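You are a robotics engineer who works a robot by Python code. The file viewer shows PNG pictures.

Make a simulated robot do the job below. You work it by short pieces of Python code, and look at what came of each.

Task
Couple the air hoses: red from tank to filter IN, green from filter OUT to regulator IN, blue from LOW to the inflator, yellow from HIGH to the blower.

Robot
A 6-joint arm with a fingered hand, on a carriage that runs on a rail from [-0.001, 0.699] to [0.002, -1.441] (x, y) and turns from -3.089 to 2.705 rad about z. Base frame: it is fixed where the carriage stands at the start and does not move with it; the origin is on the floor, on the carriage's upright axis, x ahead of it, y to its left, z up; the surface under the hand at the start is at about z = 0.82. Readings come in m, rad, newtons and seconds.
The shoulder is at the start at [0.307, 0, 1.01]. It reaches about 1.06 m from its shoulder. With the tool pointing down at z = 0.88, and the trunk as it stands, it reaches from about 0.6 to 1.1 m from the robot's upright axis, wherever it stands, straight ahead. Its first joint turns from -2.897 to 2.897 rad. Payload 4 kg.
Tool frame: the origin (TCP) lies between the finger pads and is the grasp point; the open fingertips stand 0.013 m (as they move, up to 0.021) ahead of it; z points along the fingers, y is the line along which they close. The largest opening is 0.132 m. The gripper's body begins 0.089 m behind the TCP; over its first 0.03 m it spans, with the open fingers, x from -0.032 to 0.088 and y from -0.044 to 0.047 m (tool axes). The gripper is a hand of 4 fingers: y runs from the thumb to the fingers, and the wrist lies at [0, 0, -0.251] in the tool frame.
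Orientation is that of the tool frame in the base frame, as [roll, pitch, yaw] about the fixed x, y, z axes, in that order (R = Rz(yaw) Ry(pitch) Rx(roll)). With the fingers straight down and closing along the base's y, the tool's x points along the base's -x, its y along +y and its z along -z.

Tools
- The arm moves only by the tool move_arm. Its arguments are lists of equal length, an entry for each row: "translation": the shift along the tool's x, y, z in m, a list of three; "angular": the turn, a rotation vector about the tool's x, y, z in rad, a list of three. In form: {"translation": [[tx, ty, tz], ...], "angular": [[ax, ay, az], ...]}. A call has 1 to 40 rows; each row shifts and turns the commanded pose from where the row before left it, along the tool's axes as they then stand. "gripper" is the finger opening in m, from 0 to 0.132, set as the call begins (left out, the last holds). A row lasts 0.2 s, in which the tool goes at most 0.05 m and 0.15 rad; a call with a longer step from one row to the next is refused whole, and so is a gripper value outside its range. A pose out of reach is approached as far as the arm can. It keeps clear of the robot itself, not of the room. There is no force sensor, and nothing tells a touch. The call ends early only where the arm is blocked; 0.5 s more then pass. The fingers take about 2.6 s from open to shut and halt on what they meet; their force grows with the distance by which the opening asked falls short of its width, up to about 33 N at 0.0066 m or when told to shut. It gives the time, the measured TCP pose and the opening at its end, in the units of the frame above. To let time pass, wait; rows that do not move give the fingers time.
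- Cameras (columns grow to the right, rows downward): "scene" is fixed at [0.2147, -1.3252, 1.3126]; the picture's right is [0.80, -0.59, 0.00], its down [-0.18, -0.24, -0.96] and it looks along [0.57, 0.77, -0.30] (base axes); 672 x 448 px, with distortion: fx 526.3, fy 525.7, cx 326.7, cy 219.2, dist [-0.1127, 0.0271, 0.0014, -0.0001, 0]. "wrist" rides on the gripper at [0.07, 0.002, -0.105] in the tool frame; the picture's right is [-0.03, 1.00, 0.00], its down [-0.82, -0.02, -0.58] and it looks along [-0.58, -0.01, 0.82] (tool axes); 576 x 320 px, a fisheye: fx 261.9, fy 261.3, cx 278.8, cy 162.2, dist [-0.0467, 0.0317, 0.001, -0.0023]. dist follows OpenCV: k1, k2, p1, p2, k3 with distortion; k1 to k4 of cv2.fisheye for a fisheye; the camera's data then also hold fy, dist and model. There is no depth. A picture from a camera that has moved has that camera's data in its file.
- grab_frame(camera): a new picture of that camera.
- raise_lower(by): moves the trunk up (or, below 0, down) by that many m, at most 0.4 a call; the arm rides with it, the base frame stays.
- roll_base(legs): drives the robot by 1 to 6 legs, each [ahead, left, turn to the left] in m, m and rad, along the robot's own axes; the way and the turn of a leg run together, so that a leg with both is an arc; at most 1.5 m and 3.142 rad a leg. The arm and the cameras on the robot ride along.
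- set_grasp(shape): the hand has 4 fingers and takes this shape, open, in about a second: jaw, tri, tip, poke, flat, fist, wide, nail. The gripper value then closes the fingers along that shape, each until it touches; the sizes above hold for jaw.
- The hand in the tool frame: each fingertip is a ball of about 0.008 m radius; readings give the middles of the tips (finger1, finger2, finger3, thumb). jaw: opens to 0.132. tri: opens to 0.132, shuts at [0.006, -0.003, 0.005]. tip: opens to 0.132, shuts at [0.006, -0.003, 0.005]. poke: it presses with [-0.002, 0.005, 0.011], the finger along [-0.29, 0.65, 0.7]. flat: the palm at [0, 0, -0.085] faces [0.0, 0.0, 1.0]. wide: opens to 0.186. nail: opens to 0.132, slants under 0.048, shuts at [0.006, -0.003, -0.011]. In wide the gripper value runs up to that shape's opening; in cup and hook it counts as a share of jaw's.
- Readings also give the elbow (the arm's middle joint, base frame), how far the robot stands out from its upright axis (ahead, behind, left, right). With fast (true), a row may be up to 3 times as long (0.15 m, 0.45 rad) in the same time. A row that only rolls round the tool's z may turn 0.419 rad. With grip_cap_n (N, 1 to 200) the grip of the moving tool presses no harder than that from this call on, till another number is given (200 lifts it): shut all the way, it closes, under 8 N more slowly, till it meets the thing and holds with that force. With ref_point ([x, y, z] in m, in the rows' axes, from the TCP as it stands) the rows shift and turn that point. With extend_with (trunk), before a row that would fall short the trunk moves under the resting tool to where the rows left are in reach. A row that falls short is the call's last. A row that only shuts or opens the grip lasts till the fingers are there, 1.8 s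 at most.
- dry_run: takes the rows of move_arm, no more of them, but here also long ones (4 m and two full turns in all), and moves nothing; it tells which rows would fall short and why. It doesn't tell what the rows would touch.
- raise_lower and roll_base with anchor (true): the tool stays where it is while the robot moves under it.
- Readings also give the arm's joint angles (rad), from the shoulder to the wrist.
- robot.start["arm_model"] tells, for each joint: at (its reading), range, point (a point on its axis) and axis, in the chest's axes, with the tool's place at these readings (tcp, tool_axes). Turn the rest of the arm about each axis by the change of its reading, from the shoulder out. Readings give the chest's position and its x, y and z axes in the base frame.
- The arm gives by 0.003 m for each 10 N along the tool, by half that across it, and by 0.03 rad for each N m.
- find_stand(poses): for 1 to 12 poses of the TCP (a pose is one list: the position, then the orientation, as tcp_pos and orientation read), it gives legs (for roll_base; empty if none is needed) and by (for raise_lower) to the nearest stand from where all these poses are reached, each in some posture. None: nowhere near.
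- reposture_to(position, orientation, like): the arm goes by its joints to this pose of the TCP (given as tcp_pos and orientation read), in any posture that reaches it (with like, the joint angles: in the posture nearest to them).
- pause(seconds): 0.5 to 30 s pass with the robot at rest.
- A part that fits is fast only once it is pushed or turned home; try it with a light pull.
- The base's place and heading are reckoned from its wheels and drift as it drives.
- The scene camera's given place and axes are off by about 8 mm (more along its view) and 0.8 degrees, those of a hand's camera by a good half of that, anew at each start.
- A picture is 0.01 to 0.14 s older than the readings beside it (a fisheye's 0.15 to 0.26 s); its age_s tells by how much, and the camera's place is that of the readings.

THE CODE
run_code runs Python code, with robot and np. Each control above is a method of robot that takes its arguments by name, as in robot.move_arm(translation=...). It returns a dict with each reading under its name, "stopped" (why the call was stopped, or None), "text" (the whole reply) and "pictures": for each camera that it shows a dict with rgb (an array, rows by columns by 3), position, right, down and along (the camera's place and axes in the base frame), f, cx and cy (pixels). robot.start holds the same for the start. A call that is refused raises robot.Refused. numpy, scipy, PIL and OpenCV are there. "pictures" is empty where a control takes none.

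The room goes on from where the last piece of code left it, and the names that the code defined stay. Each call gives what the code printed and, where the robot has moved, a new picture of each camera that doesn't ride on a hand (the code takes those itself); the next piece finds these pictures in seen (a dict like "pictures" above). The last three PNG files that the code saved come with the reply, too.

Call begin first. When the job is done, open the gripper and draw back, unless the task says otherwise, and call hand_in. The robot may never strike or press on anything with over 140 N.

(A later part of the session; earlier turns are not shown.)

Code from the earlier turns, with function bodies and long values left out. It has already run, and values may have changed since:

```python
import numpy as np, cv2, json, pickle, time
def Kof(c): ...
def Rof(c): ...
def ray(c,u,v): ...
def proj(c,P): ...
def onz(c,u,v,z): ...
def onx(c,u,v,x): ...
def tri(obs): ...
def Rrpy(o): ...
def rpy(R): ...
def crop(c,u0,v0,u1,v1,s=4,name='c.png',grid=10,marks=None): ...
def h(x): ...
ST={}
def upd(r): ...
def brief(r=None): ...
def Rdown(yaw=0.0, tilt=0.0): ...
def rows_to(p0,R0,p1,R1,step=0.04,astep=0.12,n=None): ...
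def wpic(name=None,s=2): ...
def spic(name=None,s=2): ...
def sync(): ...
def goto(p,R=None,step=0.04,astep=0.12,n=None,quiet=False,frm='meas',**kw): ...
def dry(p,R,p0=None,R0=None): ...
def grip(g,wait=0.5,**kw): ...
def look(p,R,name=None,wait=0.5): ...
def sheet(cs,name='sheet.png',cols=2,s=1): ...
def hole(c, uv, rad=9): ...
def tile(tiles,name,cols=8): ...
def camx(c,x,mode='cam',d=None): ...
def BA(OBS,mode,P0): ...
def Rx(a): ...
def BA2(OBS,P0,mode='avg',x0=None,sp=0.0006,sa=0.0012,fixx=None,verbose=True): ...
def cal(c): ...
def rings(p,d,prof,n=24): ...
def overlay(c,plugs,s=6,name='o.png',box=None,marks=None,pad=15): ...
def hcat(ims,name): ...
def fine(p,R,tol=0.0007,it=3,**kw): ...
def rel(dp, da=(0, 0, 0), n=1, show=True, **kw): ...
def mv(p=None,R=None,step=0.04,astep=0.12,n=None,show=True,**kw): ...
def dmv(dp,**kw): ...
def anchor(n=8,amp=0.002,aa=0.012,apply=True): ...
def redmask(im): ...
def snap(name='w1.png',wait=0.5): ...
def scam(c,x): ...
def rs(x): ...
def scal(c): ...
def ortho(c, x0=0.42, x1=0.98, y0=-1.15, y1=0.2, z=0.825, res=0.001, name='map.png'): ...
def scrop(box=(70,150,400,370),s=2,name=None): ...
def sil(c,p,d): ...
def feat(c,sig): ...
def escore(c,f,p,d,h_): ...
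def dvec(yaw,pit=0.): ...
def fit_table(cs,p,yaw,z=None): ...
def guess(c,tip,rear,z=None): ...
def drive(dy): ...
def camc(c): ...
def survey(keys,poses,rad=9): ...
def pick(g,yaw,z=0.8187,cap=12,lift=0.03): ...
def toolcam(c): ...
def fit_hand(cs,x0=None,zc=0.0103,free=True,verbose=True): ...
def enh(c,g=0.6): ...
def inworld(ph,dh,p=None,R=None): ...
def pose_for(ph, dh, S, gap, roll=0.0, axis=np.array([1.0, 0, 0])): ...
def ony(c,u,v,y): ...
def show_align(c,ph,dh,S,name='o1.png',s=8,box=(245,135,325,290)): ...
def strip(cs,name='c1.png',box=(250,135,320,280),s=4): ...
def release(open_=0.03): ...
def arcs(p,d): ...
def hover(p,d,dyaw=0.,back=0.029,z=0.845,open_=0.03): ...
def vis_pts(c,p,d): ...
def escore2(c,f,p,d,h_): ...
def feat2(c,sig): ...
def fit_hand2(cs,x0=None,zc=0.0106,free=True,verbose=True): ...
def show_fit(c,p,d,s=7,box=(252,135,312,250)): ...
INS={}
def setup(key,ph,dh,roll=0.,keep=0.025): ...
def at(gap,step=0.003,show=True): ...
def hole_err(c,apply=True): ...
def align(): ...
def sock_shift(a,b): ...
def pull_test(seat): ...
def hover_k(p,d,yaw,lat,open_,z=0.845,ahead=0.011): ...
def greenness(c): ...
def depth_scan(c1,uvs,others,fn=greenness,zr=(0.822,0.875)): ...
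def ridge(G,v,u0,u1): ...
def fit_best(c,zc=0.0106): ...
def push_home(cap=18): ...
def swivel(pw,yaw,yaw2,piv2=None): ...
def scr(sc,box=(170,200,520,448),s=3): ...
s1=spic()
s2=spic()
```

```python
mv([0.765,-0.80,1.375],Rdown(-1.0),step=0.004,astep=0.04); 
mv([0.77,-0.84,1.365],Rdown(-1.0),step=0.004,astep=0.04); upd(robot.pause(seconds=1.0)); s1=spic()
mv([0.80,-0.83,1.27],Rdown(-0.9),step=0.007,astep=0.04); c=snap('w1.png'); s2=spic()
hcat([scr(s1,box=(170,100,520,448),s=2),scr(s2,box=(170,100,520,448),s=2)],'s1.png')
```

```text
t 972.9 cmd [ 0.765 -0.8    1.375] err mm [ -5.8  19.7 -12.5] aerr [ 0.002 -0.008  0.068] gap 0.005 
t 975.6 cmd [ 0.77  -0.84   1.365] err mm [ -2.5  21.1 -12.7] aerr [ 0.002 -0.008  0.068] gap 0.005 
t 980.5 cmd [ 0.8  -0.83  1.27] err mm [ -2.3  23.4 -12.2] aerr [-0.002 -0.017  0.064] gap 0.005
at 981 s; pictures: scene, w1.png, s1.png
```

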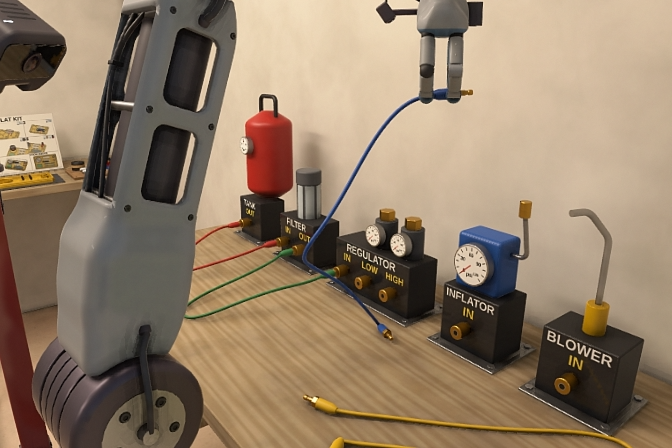

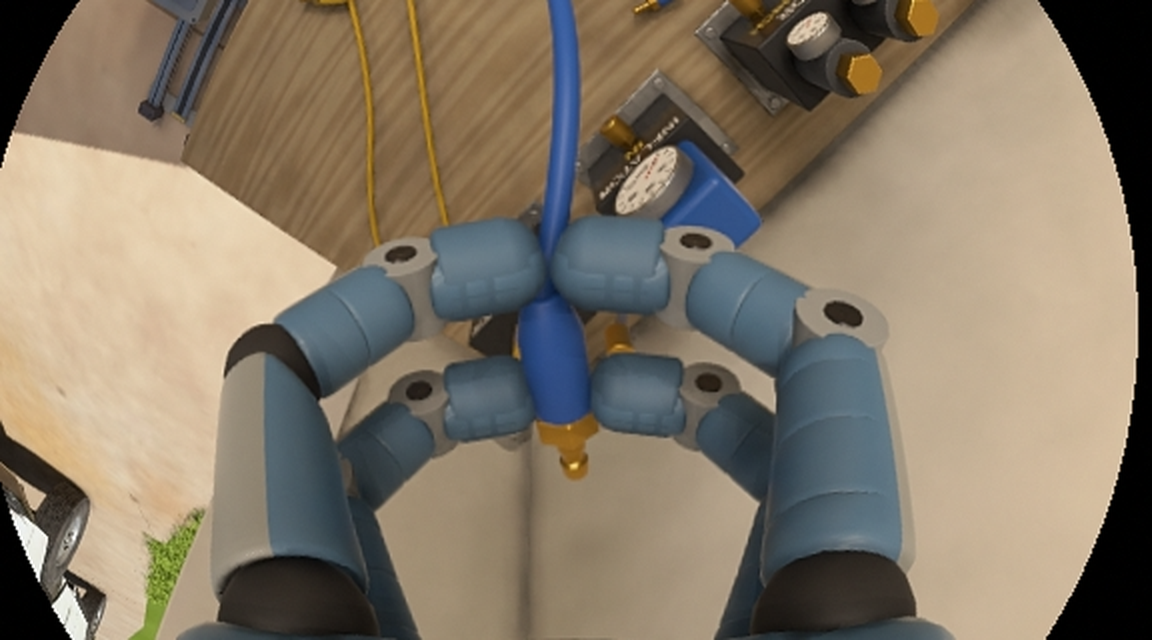

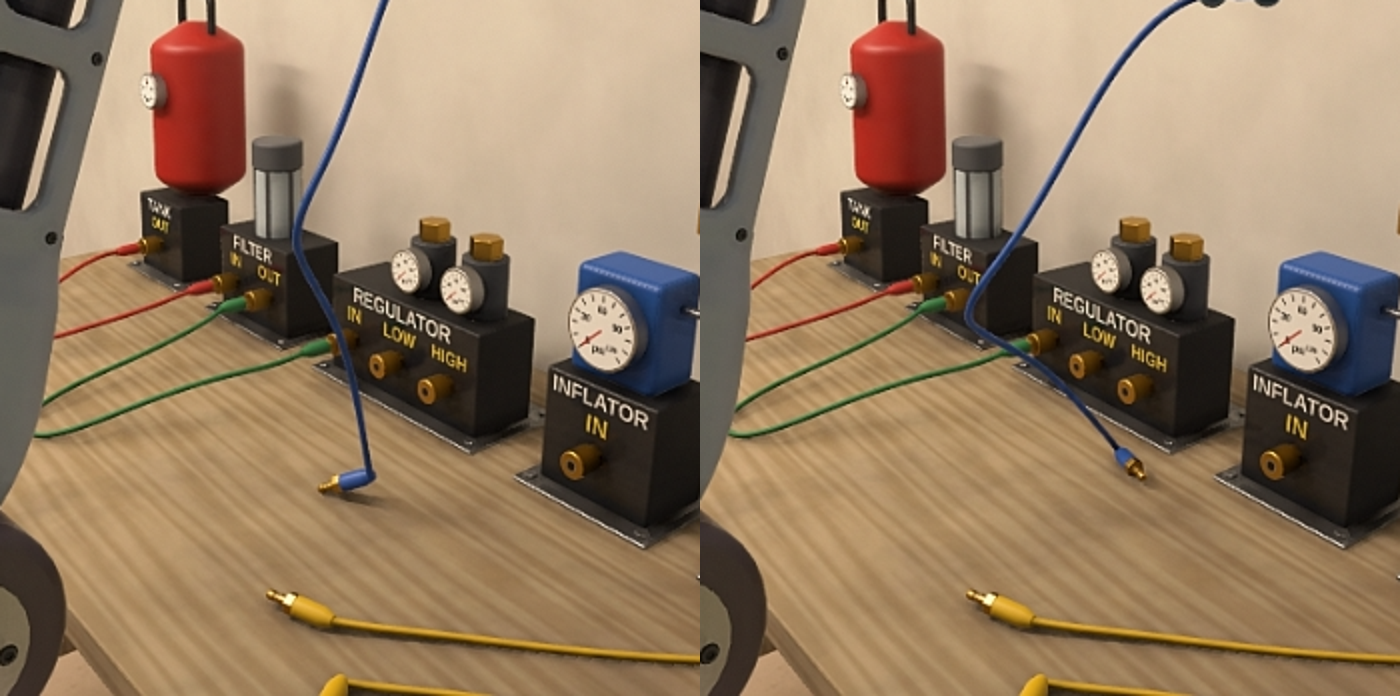

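```python
sync(); print(ST['cp'])
mv([0.79,-0.77,1.18],Rdown(-0.6),step=0.007,astep=0.04); s1=spic()
mv([0.77,-0.72,1.10],Rdown(-0.3),step=0.007,astep=0.04); c=snap('w1.png'); s2=spic()
hcat([scr(s1,box=(170,100,520,448),s=2),scr(s2,box=(170,100,520,448),s=2)],'s1.png')
```

```text
[ 0.7976 -0.8066  1.258 ]
t 984.2 cmd [ 0.79 -0.77  1.18] err mm [-1.  -0.7  0.1] aerr [ 0.001  0.004 -0.004] gap 0.005 
t 987.2 cmd [ 0.77 -0.72  1.1 ] err mm [ 0.1 -1.5 -0.3] aerr [-0.006  0.01   0.001] gap 0.005
at 988 s; pictures: scene, w1.png, s1.png
```

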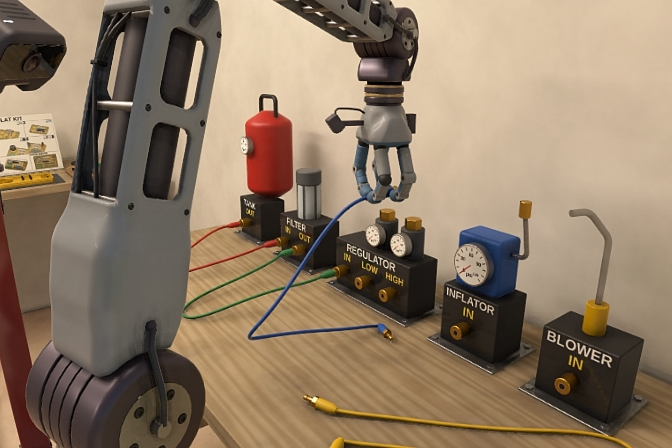

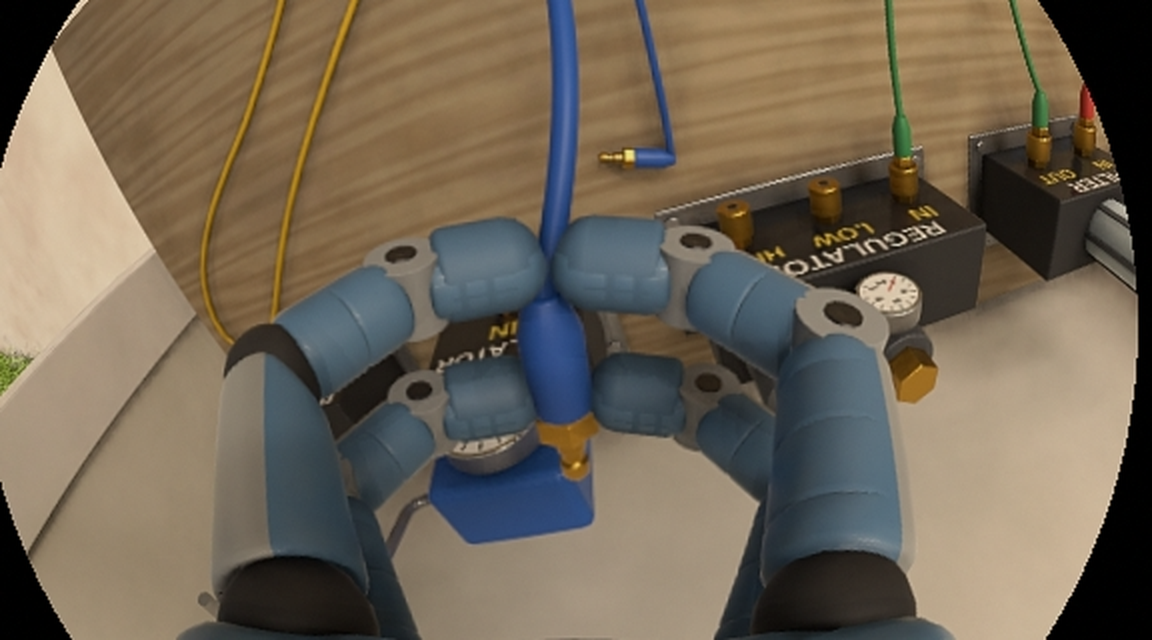

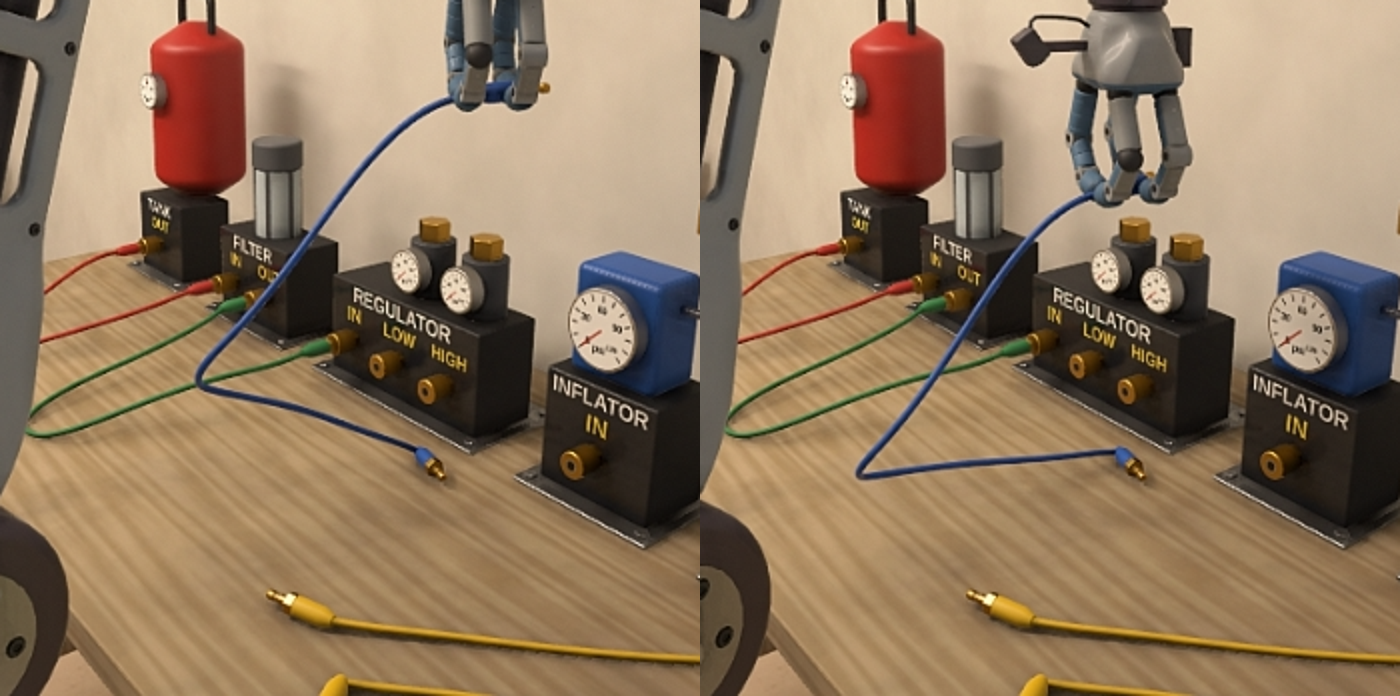

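```python
mv([0.76,-0.60,1.0],Rdown(-0.1),step=0.01,astep=0.04); s1=spic()
mv([0.76,-0.552,0.90],Rdown(-0.1),step=0.01,astep=0.04); anchor(6); c=snap('w1.png'); s2=spic()
ph,dh,xh=fit_best(c)
hcat([scr(s1,box=(170,100,520,448),s=2),scr(s2,box=(170,100,520,448),s=2)],'s1.png')
```

```text
t 991.4 cmd [ 0.76 -0.6   1.  ] err mm [-2.5 -0.9 -1.6] aerr [-0.004  0.005  0.002] gap 0.005 
t 994.5 cmd [ 0.76  -0.552  0.9  ] err mm [-2.5 -1.6  0.5] aerr [-0.004  0.005  0.002] gap 0.0051 
anchor mean mm [-1.92 -1.1   0.5 ] rad [-0.0052  0.0076  0.0019] sd [0.55 0.29 0.66] [0.0004 0.0006 0.0021]
in hand: hexfront mm [29.5  1.1 11.7] tip [47.3  2.9 13.3] yaw 0.100 pitch 0.089 score 0.678
at 998 s; pictures: scene, w1.png, o1.png, s1.png
```

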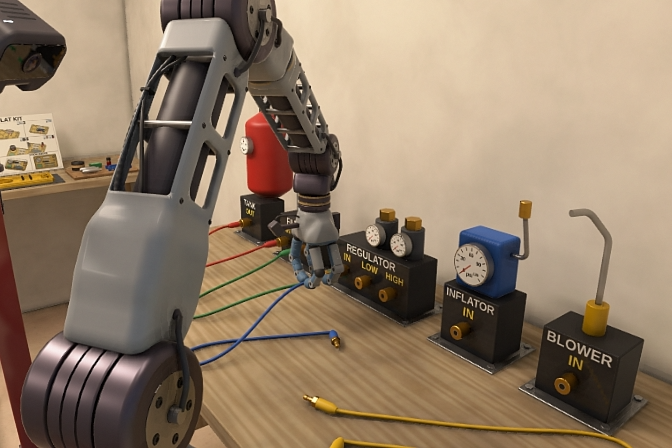

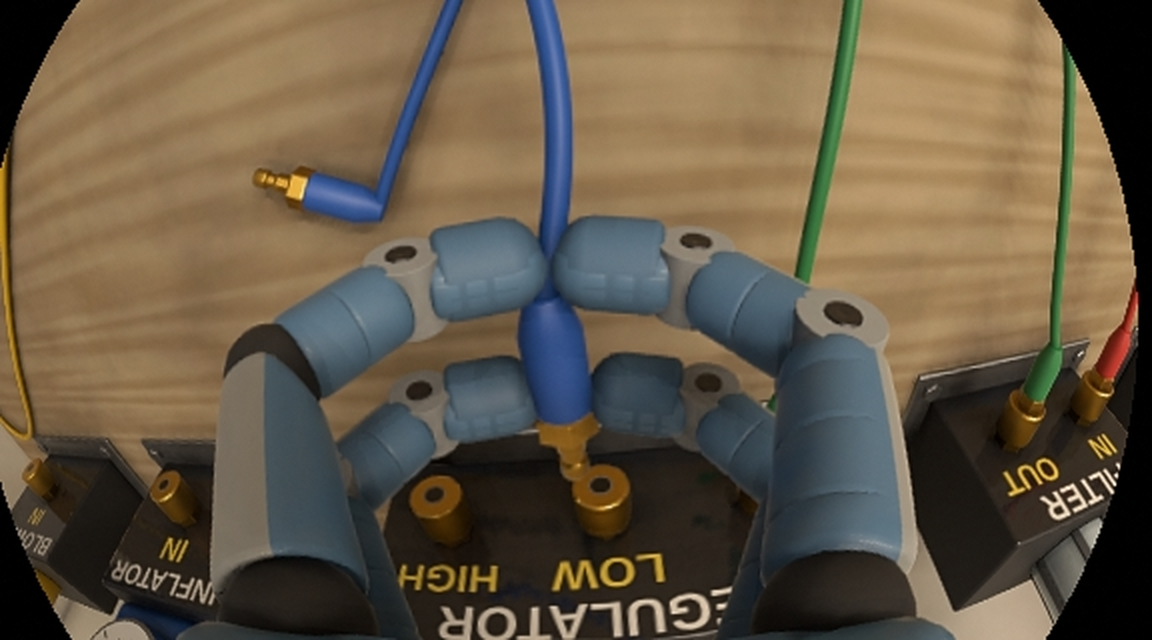

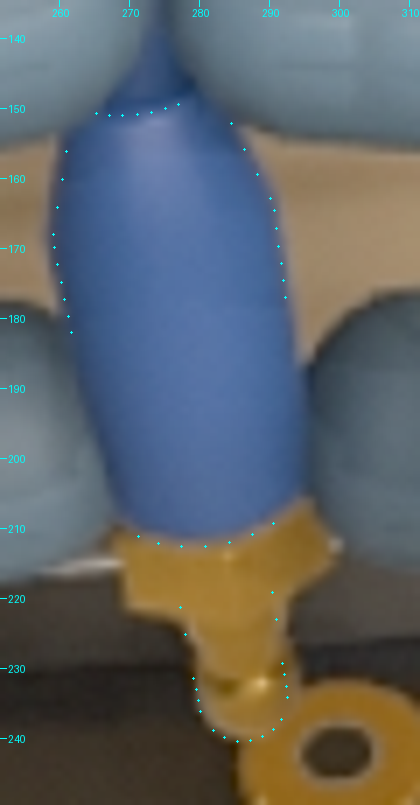

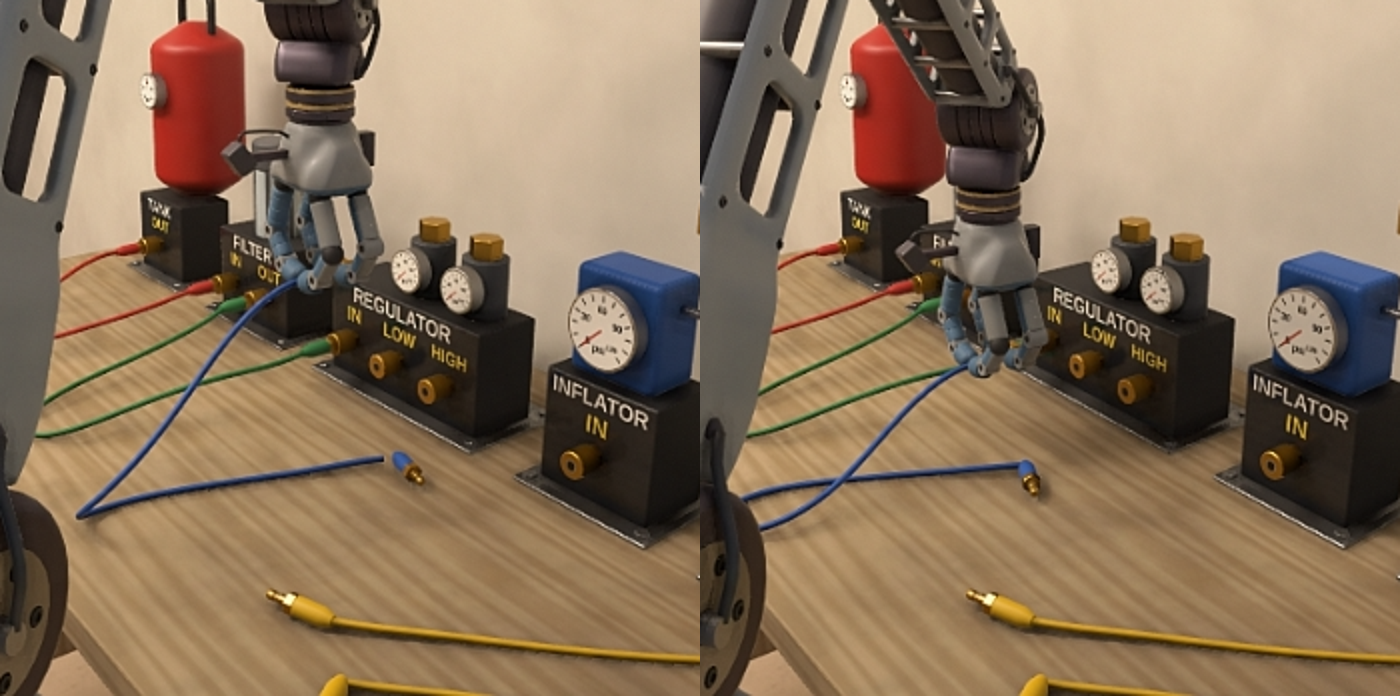

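```python
ph=np.array([29.35,1.25,11.6])*1e-3; dh=dvec(0.101,0.08)
setup('LOW',ph,dh,keep=0.05)
c=align(); strip([c])
scr(spic(),box=(250,150,480,340),s=4).save('s1.png')
```

```text
anchor mean mm [-0.21  0.16 -0.07] rad [ 0.0068 -0.0021 -0.0003] sd [0.93 0.35 0.88] [0.0006 0.0009 0.0024]
hole px [288.1037 259.4048] expected [290.5097 256.3492] area 176.375 -> mm [ 0.   -1.57  2.26]
t 1006.8 cmd [ 0.8092 -0.547   0.8572] err mm [ 1.8 -0.4 -0.4] aerr [-0.001  0.004  0.   ] gap 0.0051 
hole px [287.2678 250.3116] expected [289.1822 249.0671] area 192.1875 -> mm [ 0.   -1.19  0.84]
t 1007.9 cmd [ 0.8112 -0.5482  0.8578] err mm [-0.3  1.6 -0.8] aerr [-0.001  0.004  0.   ] gap 0.0051 
hole px [288.9397 248.6517] expected [288.8338 247.1526] area 200.4375 -> mm [0.   0.04 1.17]
at 1009 s; pictures: scene, w1.png, c1.png, s1.png
```

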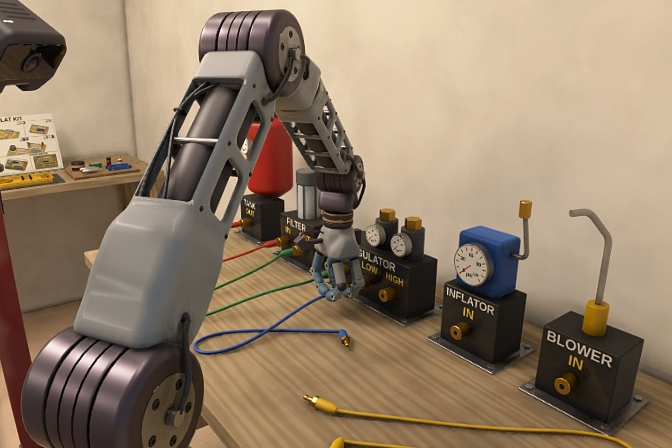

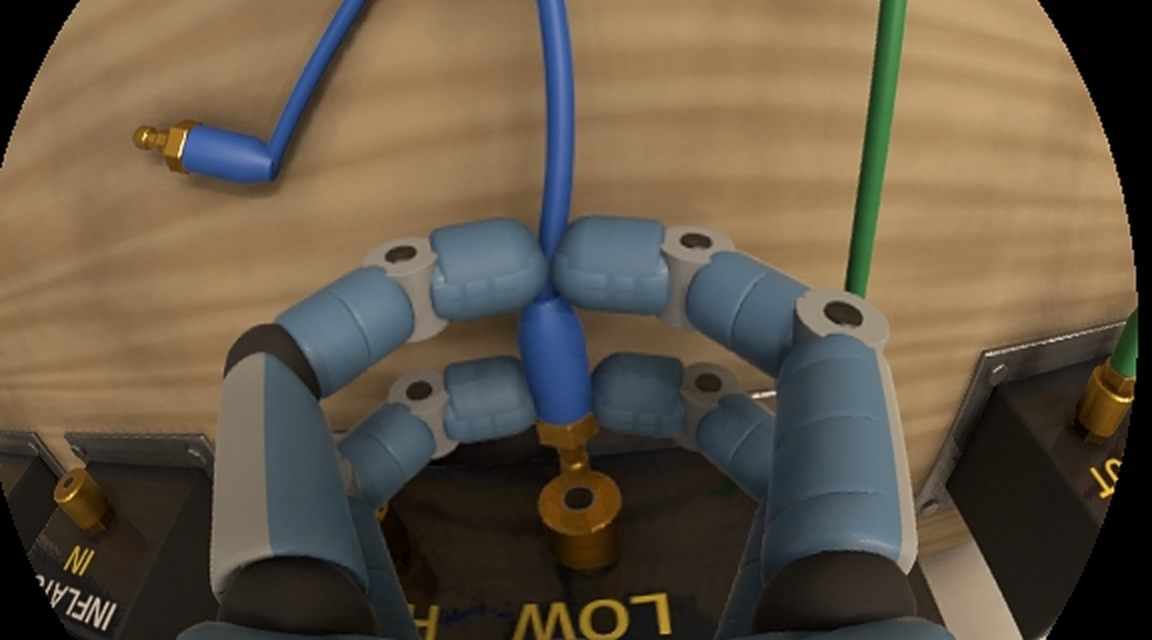

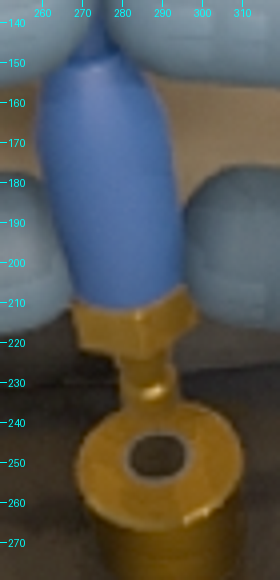

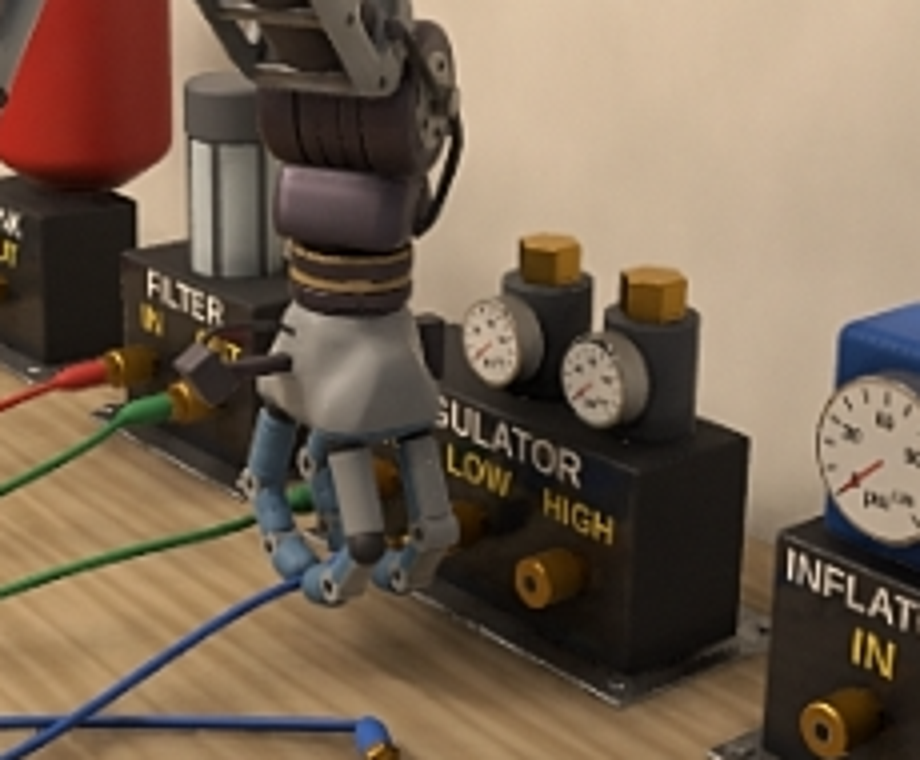

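```python
INS['S']+=np.array([0,0,0.0004])
cs=[]
for gap in [0.003,-0.002,-0.006]:
    at(gap); cs.append(snap(None))
strip(cs)
```

```text
t 1009.4 cmd [ 0.8182 -0.5482  0.8582] err mm [ 0.2 -0.3 -0.8] aerr [-0.001  0.004  0.   ] gap 0.0051 
t 1010.7 cmd [ 0.8232 -0.5482  0.8582] err mm [ 0.2 -0.6  1.1] aerr [-0.001  0.004  0.   ] gap 0.0051 
t 1012.1 cmd [ 0.8272 -0.5482  0.8582] err mm [-0.7 -2.2  0.6] aerr [-0.001  0.004  0.   ] gap 0.005
at 1013 s; pictures: scene, c1.png
```

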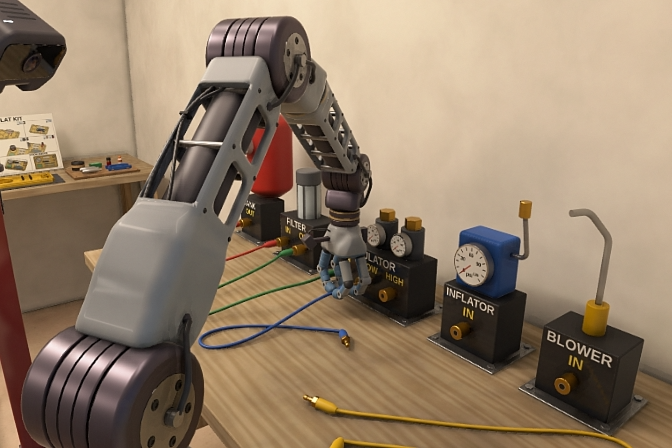

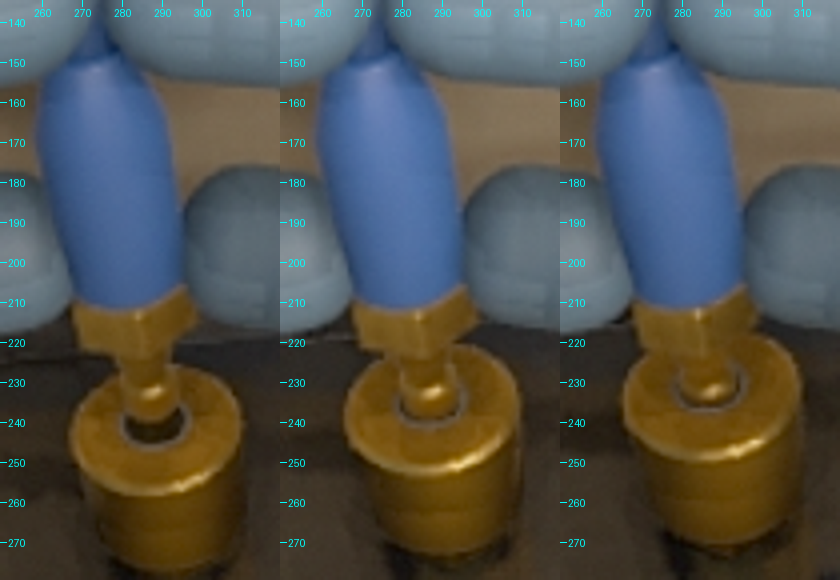

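```python
cs=push_home()
scr(spic(),box=(250,150,480,340),s=4).save('s1.png')
```

```text
t 1013.4 cmd [ 0.8302 -0.5482  0.8582] err mm [-2.   0.9  0. ] aerr [-0.001  0.004 -0.002] gap 0.005 
t 1014.1 cmd [ 0.8332 -0.5482  0.8582] err mm [-2.8  0.5  0. ] aerr [-0.001  0.003 -0.002] gap 0.0047 
t 1014.7 cmd [ 0.8362 -0.5482  0.8582] err mm [-2.5  0.2  0.3] aerr [-0.001  0.004 -0.002] gap 0.0049 
gap 0.0045 [[0.018, 0.0063, -0.0104], [-0.0182, 0.0132, -0.0116], [-0.018, -0.0131, -0.0115], [0.0185, -0.0105, -0.0098]]
t 1016.8 cmd [ 0.8392 -0.5482  0.8582] err mm [-4.9 -0.   0. ] aerr [-0.002  0.004 -0.002] gap 0.0045 
    socket shift px [-0.8852 -1.0647]
t 1017.8 cmd [ 0.8412 -0.5482  0.8582] err mm [-3.9  0.4 -1.4] aerr [-0.002  0.006 -0.002] gap 0.0045 
    socket shift px [-0.0001 -1.061 ]
t 1018.9 cmd [ 0.8432 -0.5482  0.8582] err mm [-5.9 -0.3  0.4] aerr [-0.004  0.004 -0.004] gap 0.0045 
    socket shift px [-0.3978 -1.4681]
t 1020.2 cmd [ 0.8452 -0.5482  0.8582] err mm [-4.8  0.9  0. ] aerr [-0.002  0.004 -0.003] gap 0.0045 
    socket shift px [-0.7314 -3.5907]
t 1020.9 cmd [ 0.8467 -0.5482  0.8582] err mm [-5.9  0.9 -0.2] aerr [-0.004  0.003 -0.002] gap 0.0045 
    socket shift px [-0.2813 -0.1117]
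seat gap est -0.019625224046312537
at 1022 s; pictures: scene, c1.png, s1.png
```

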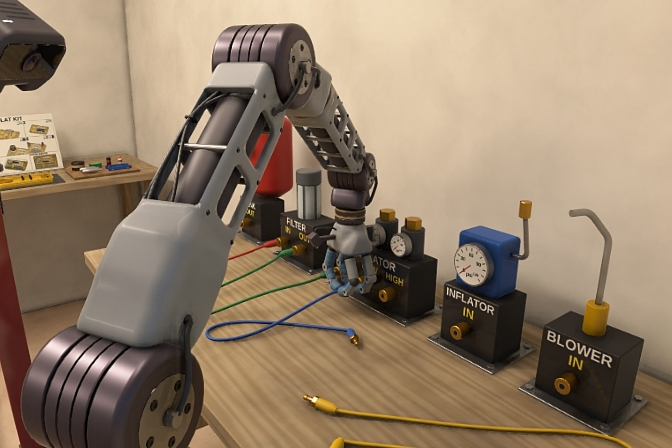

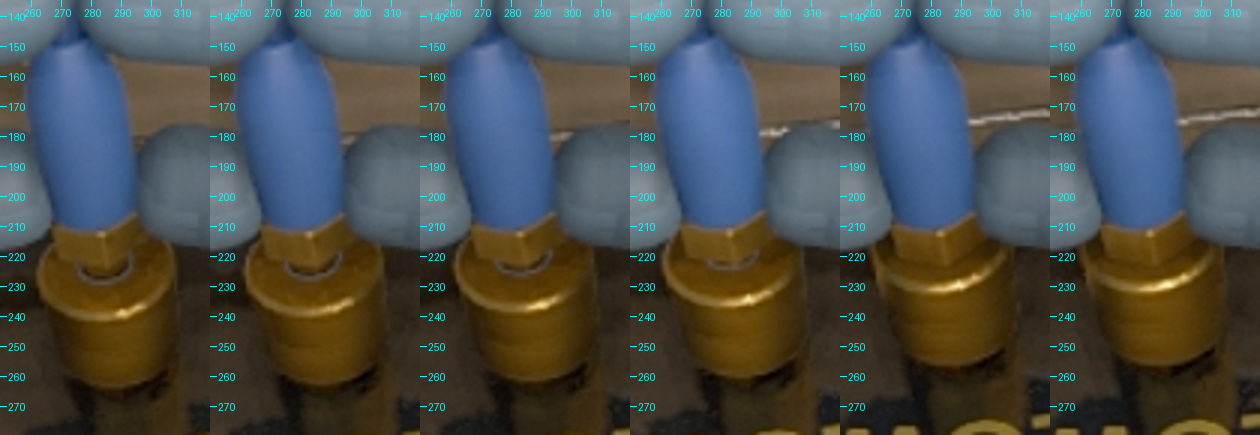

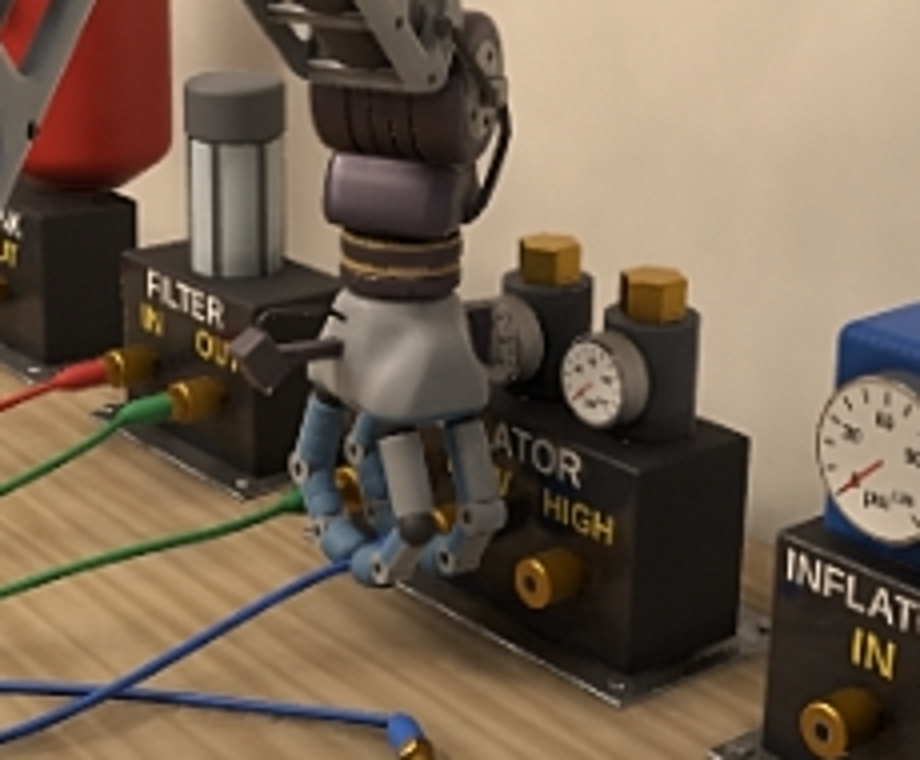

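```python
pull_test(INS['seat'])
```

```text
t 1022.3 cmd [ 0.8408 -0.5482  0.8582] err mm [-0.7  1.  -0.1] aerr [ 0.001 -0.    -0.001] gap 0.0045 
t 1023.2 cmd [ 0.8378 -0.5482  0.8582] err mm [2.4 0.5 0.2] aerr [-0.001  0.001  0.   ] gap 0.0045 
t 1024.5 cmd [ 0.8408 -0.5482  0.8582] err mm [-0.2  0.7  0.2] aerr [-0.001  0.004 -0.002] gap 0.0044 
shift on pull [0.2943 0.3961] back [-0.0269 -0.0153]
at 1025 s; pictures: scene, c2.png
```

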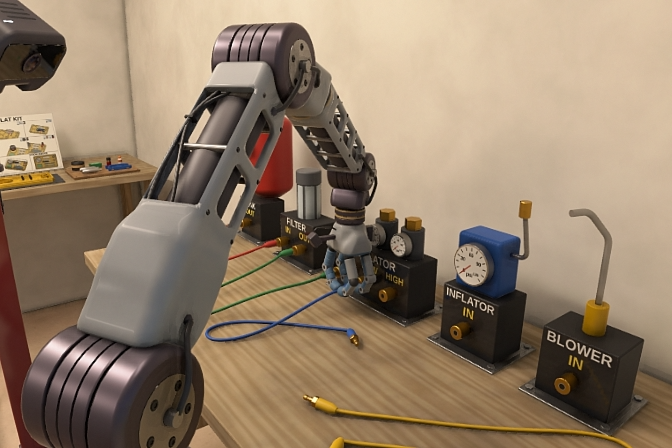

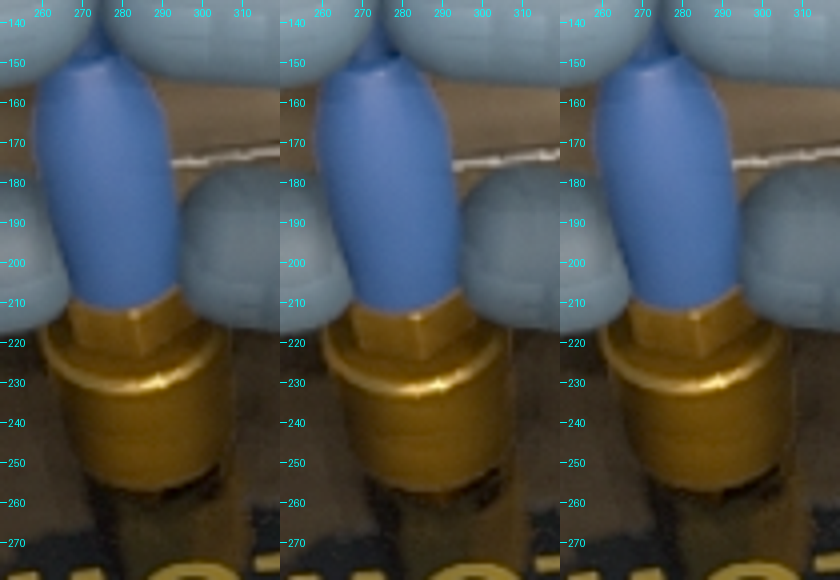

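```python
release()
mv([0.76,-0.62,0.97],Rdown(0),step=0.02)
mv([0.72,-0.66,1.0],Rdown(0,0.0),step=0.02)
c=snap('w1.png'); sc=spic()
scr(sc,box=(170,200,560,448),s=3).save('s1.png')
ortho(camc(c),0.45,0.95,-0.95,-0.4,res=0.0006,name='map.png')
```

```text
gap 0.0289 [[0.0178, 0.0224, -0.0115], [-0.0183, 0.0246, -0.0116], [-0.0172, -0.0236, -0.012], [0.0192, -0.0231, -0.0105]]
t 1031.4 cmd [ 0.76 -0.62  0.97] err mm [ 1.4 -0.2 -2.1] aerr [-0.001  0.001  0.001] gap 0.0289 
t 1032.6 cmd [ 0.72 -0.66  1.  ] err mm [ 0.2  0.5 -0.4] aerr [-0.002  0.001  0.001] gap 0.0289
at 1033 s; pictures: scene, w1.png, s1.png, map.png
```

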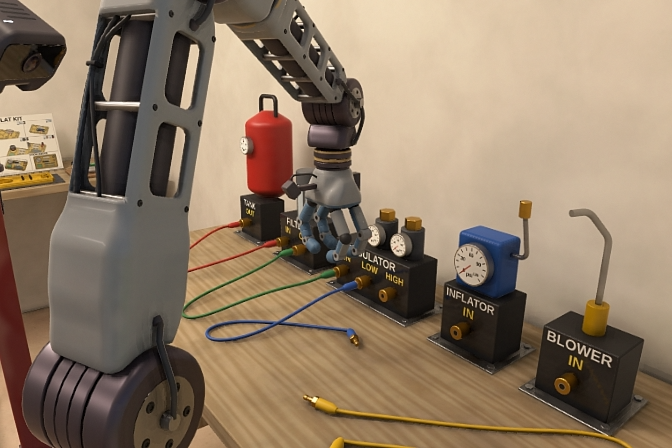

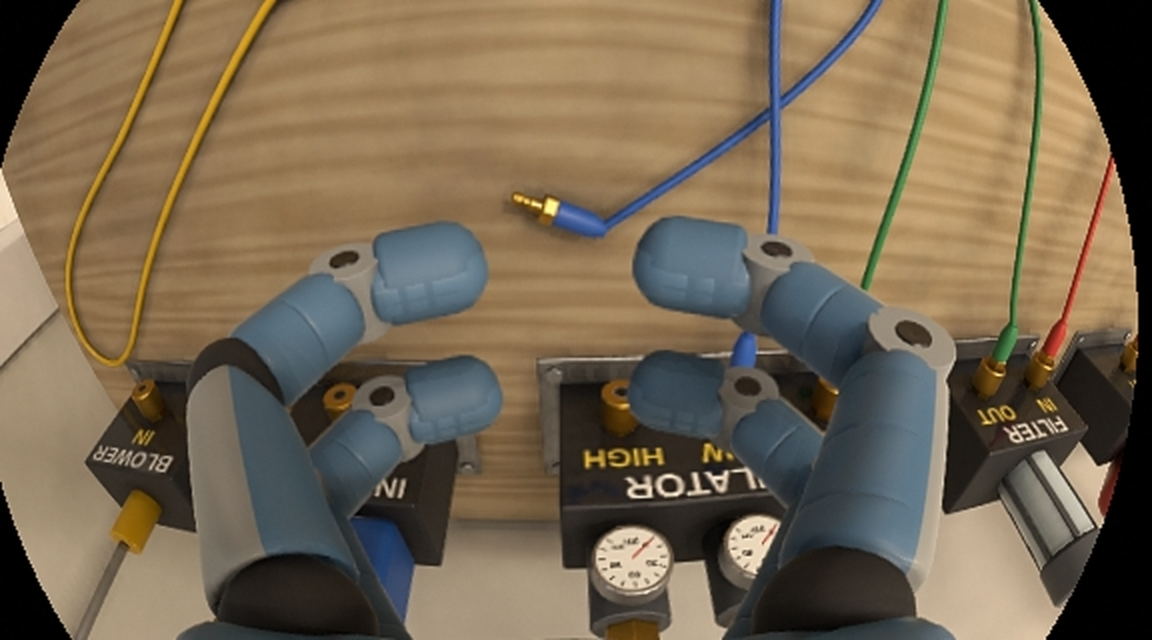

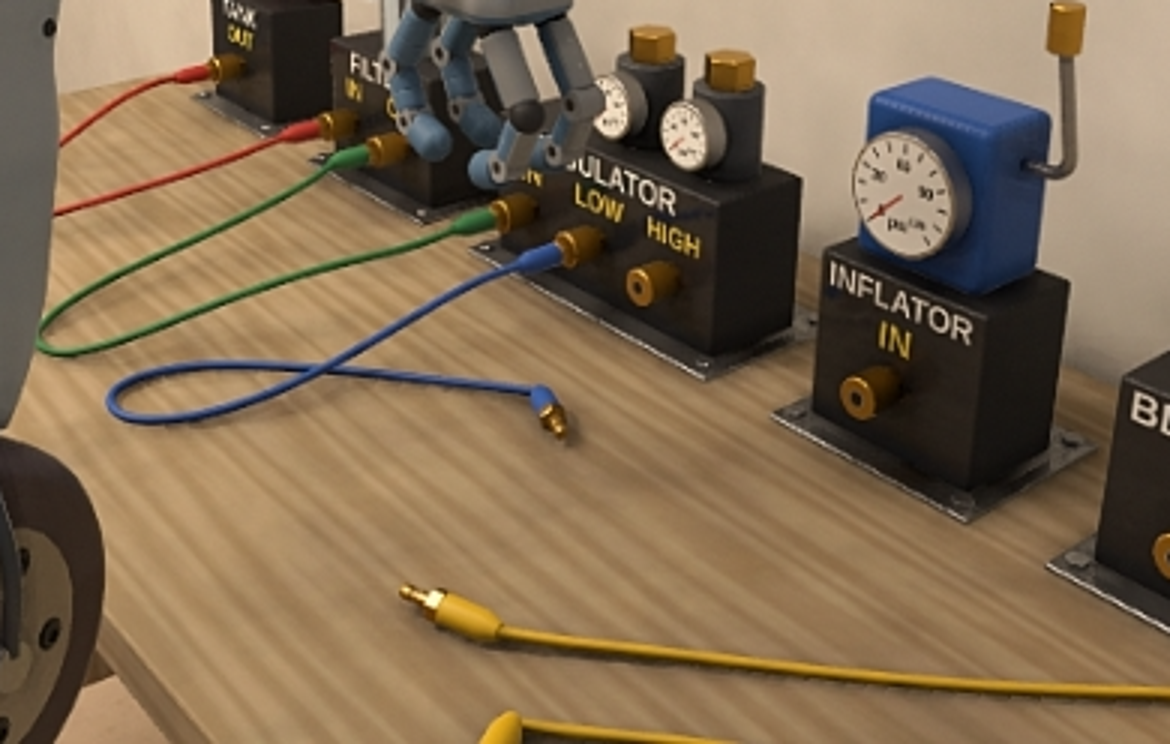

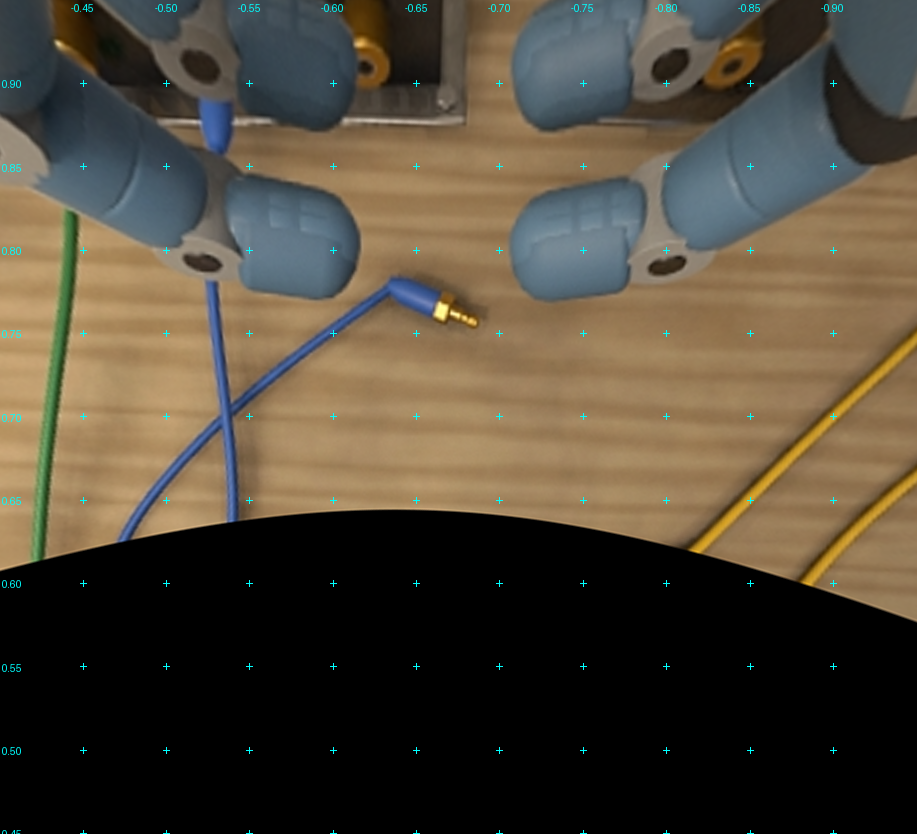

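```python
cc=camc(c); p,yaw=guess(cc,(256.5,99),(302,114)); p,d=fit_table(cc,p,yaw)
h1=onz(cc,304,112,0.825); h2=onz(cc,330,96,0.825); hy=np.arctan2(*(h1-h2)[[1,0]]); print('hose heading',hy)
yawB=-1.55
mv([0.775,-0.645,0.95],Rdown(yawB),step=0.02,astep=0.12,gripper=0.04)
p,d,g=hover_k(p,d,yawB,-0.007,0.04,ahead=0.0105)
c=snap('w1.png'); overlay(camc(c),[(p,d)],name='o1.png',s=5); print(g)
```

```text
plug hexfront [ 0.7621 -0.6688  0.8288] yaw -1.984 score 0.616
hose heading -0.9769678518897554
t 1036.1 cmd [ 0.775 -0.645  0.95 ] err mm [1.5 0.6 0.8] aerr [-0.007  0.005  0.001] gap 0.0385 
anchor mean mm [-0.41  0.32  1.48] rad [-0.0057  0.0057  0.0001] sd [0.8  0.71 0.69] [0.0005 0.0007 0.002 ]
plug hexfront [ 0.7635 -0.67    0.8288] yaw -1.99 score 0.604
[ 0.773  -0.6441  0.8288]
at 1045 s; pictures: scene, w1.png, o1.png
```

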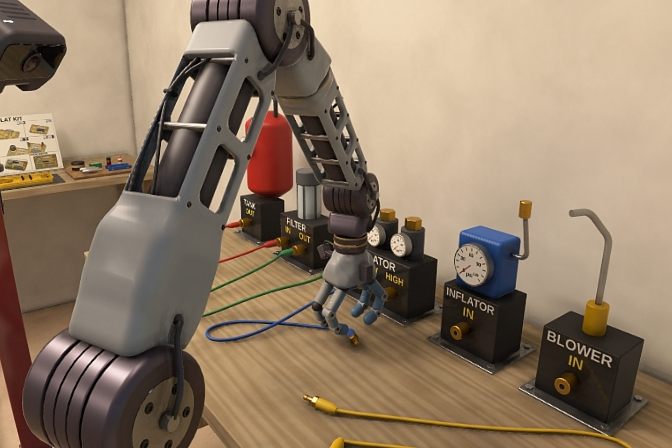

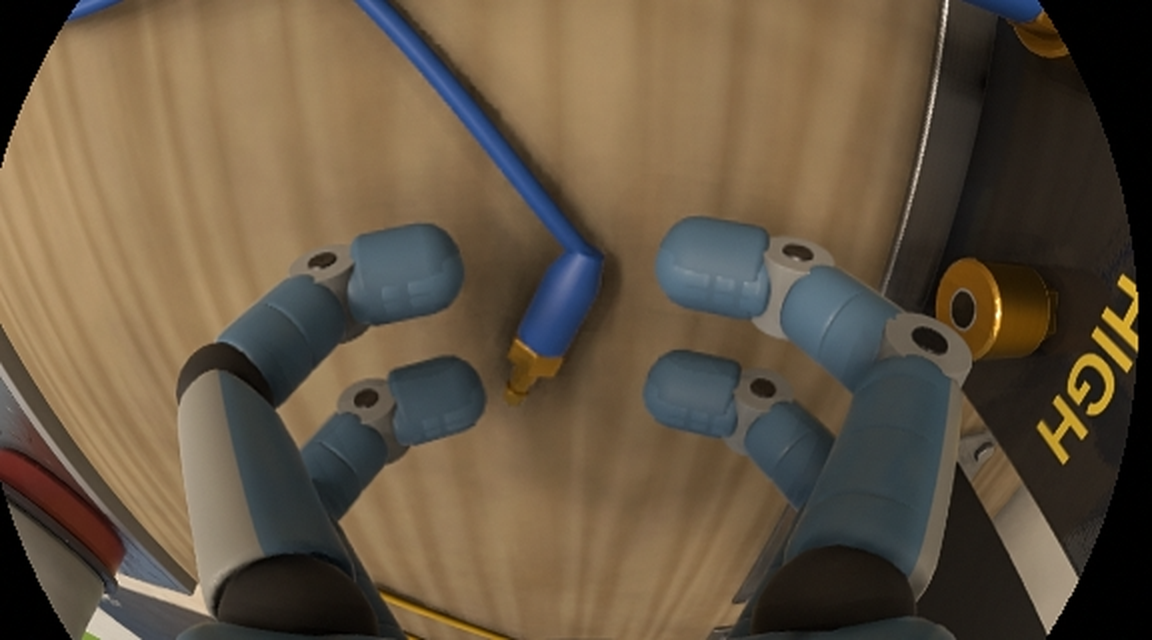

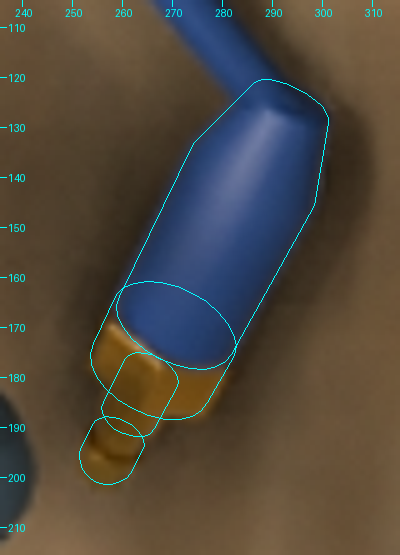

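```python
c0,c1,c2=pick(g,yawB,z=0.8185)
ph,dh,xh=fit_best(c2)
```

```text
t 1045.9 cmd [ 0.773  -0.6441  0.8185] err mm [0.8 0.4 0.3] aerr [-0.     0.001 -0.001] gap 0.0385 
gap 0.0076 [[0.0177, 0.0073, -0.0111], [-0.0177, 0.0144, -0.0124], [-0.0177, -0.014, -0.0121], [0.0197, -0.0109, -0.0107]]
gap 0.0064 [[0.0173, 0.0073, -0.0104], [-0.0187, 0.013, -0.0128], [-0.0181, -0.0131, -0.0116], [0.0192, -0.01, -0.0112]]
t 1053.2 cmd [ 0.773  -0.6441  0.8485] err mm [ 1.5 -0.1 -0.4] aerr [ 0.002  0.001 -0.001] gap 0.0064 
in hand: hexfront mm [32.2  0.4 11.2] tip [50.2  0.4 12.2] yaw -0.003 pitch 0.052 score 0.639
at 1054 s; pictures: scene, w1.png, c1.png, o1.png
```

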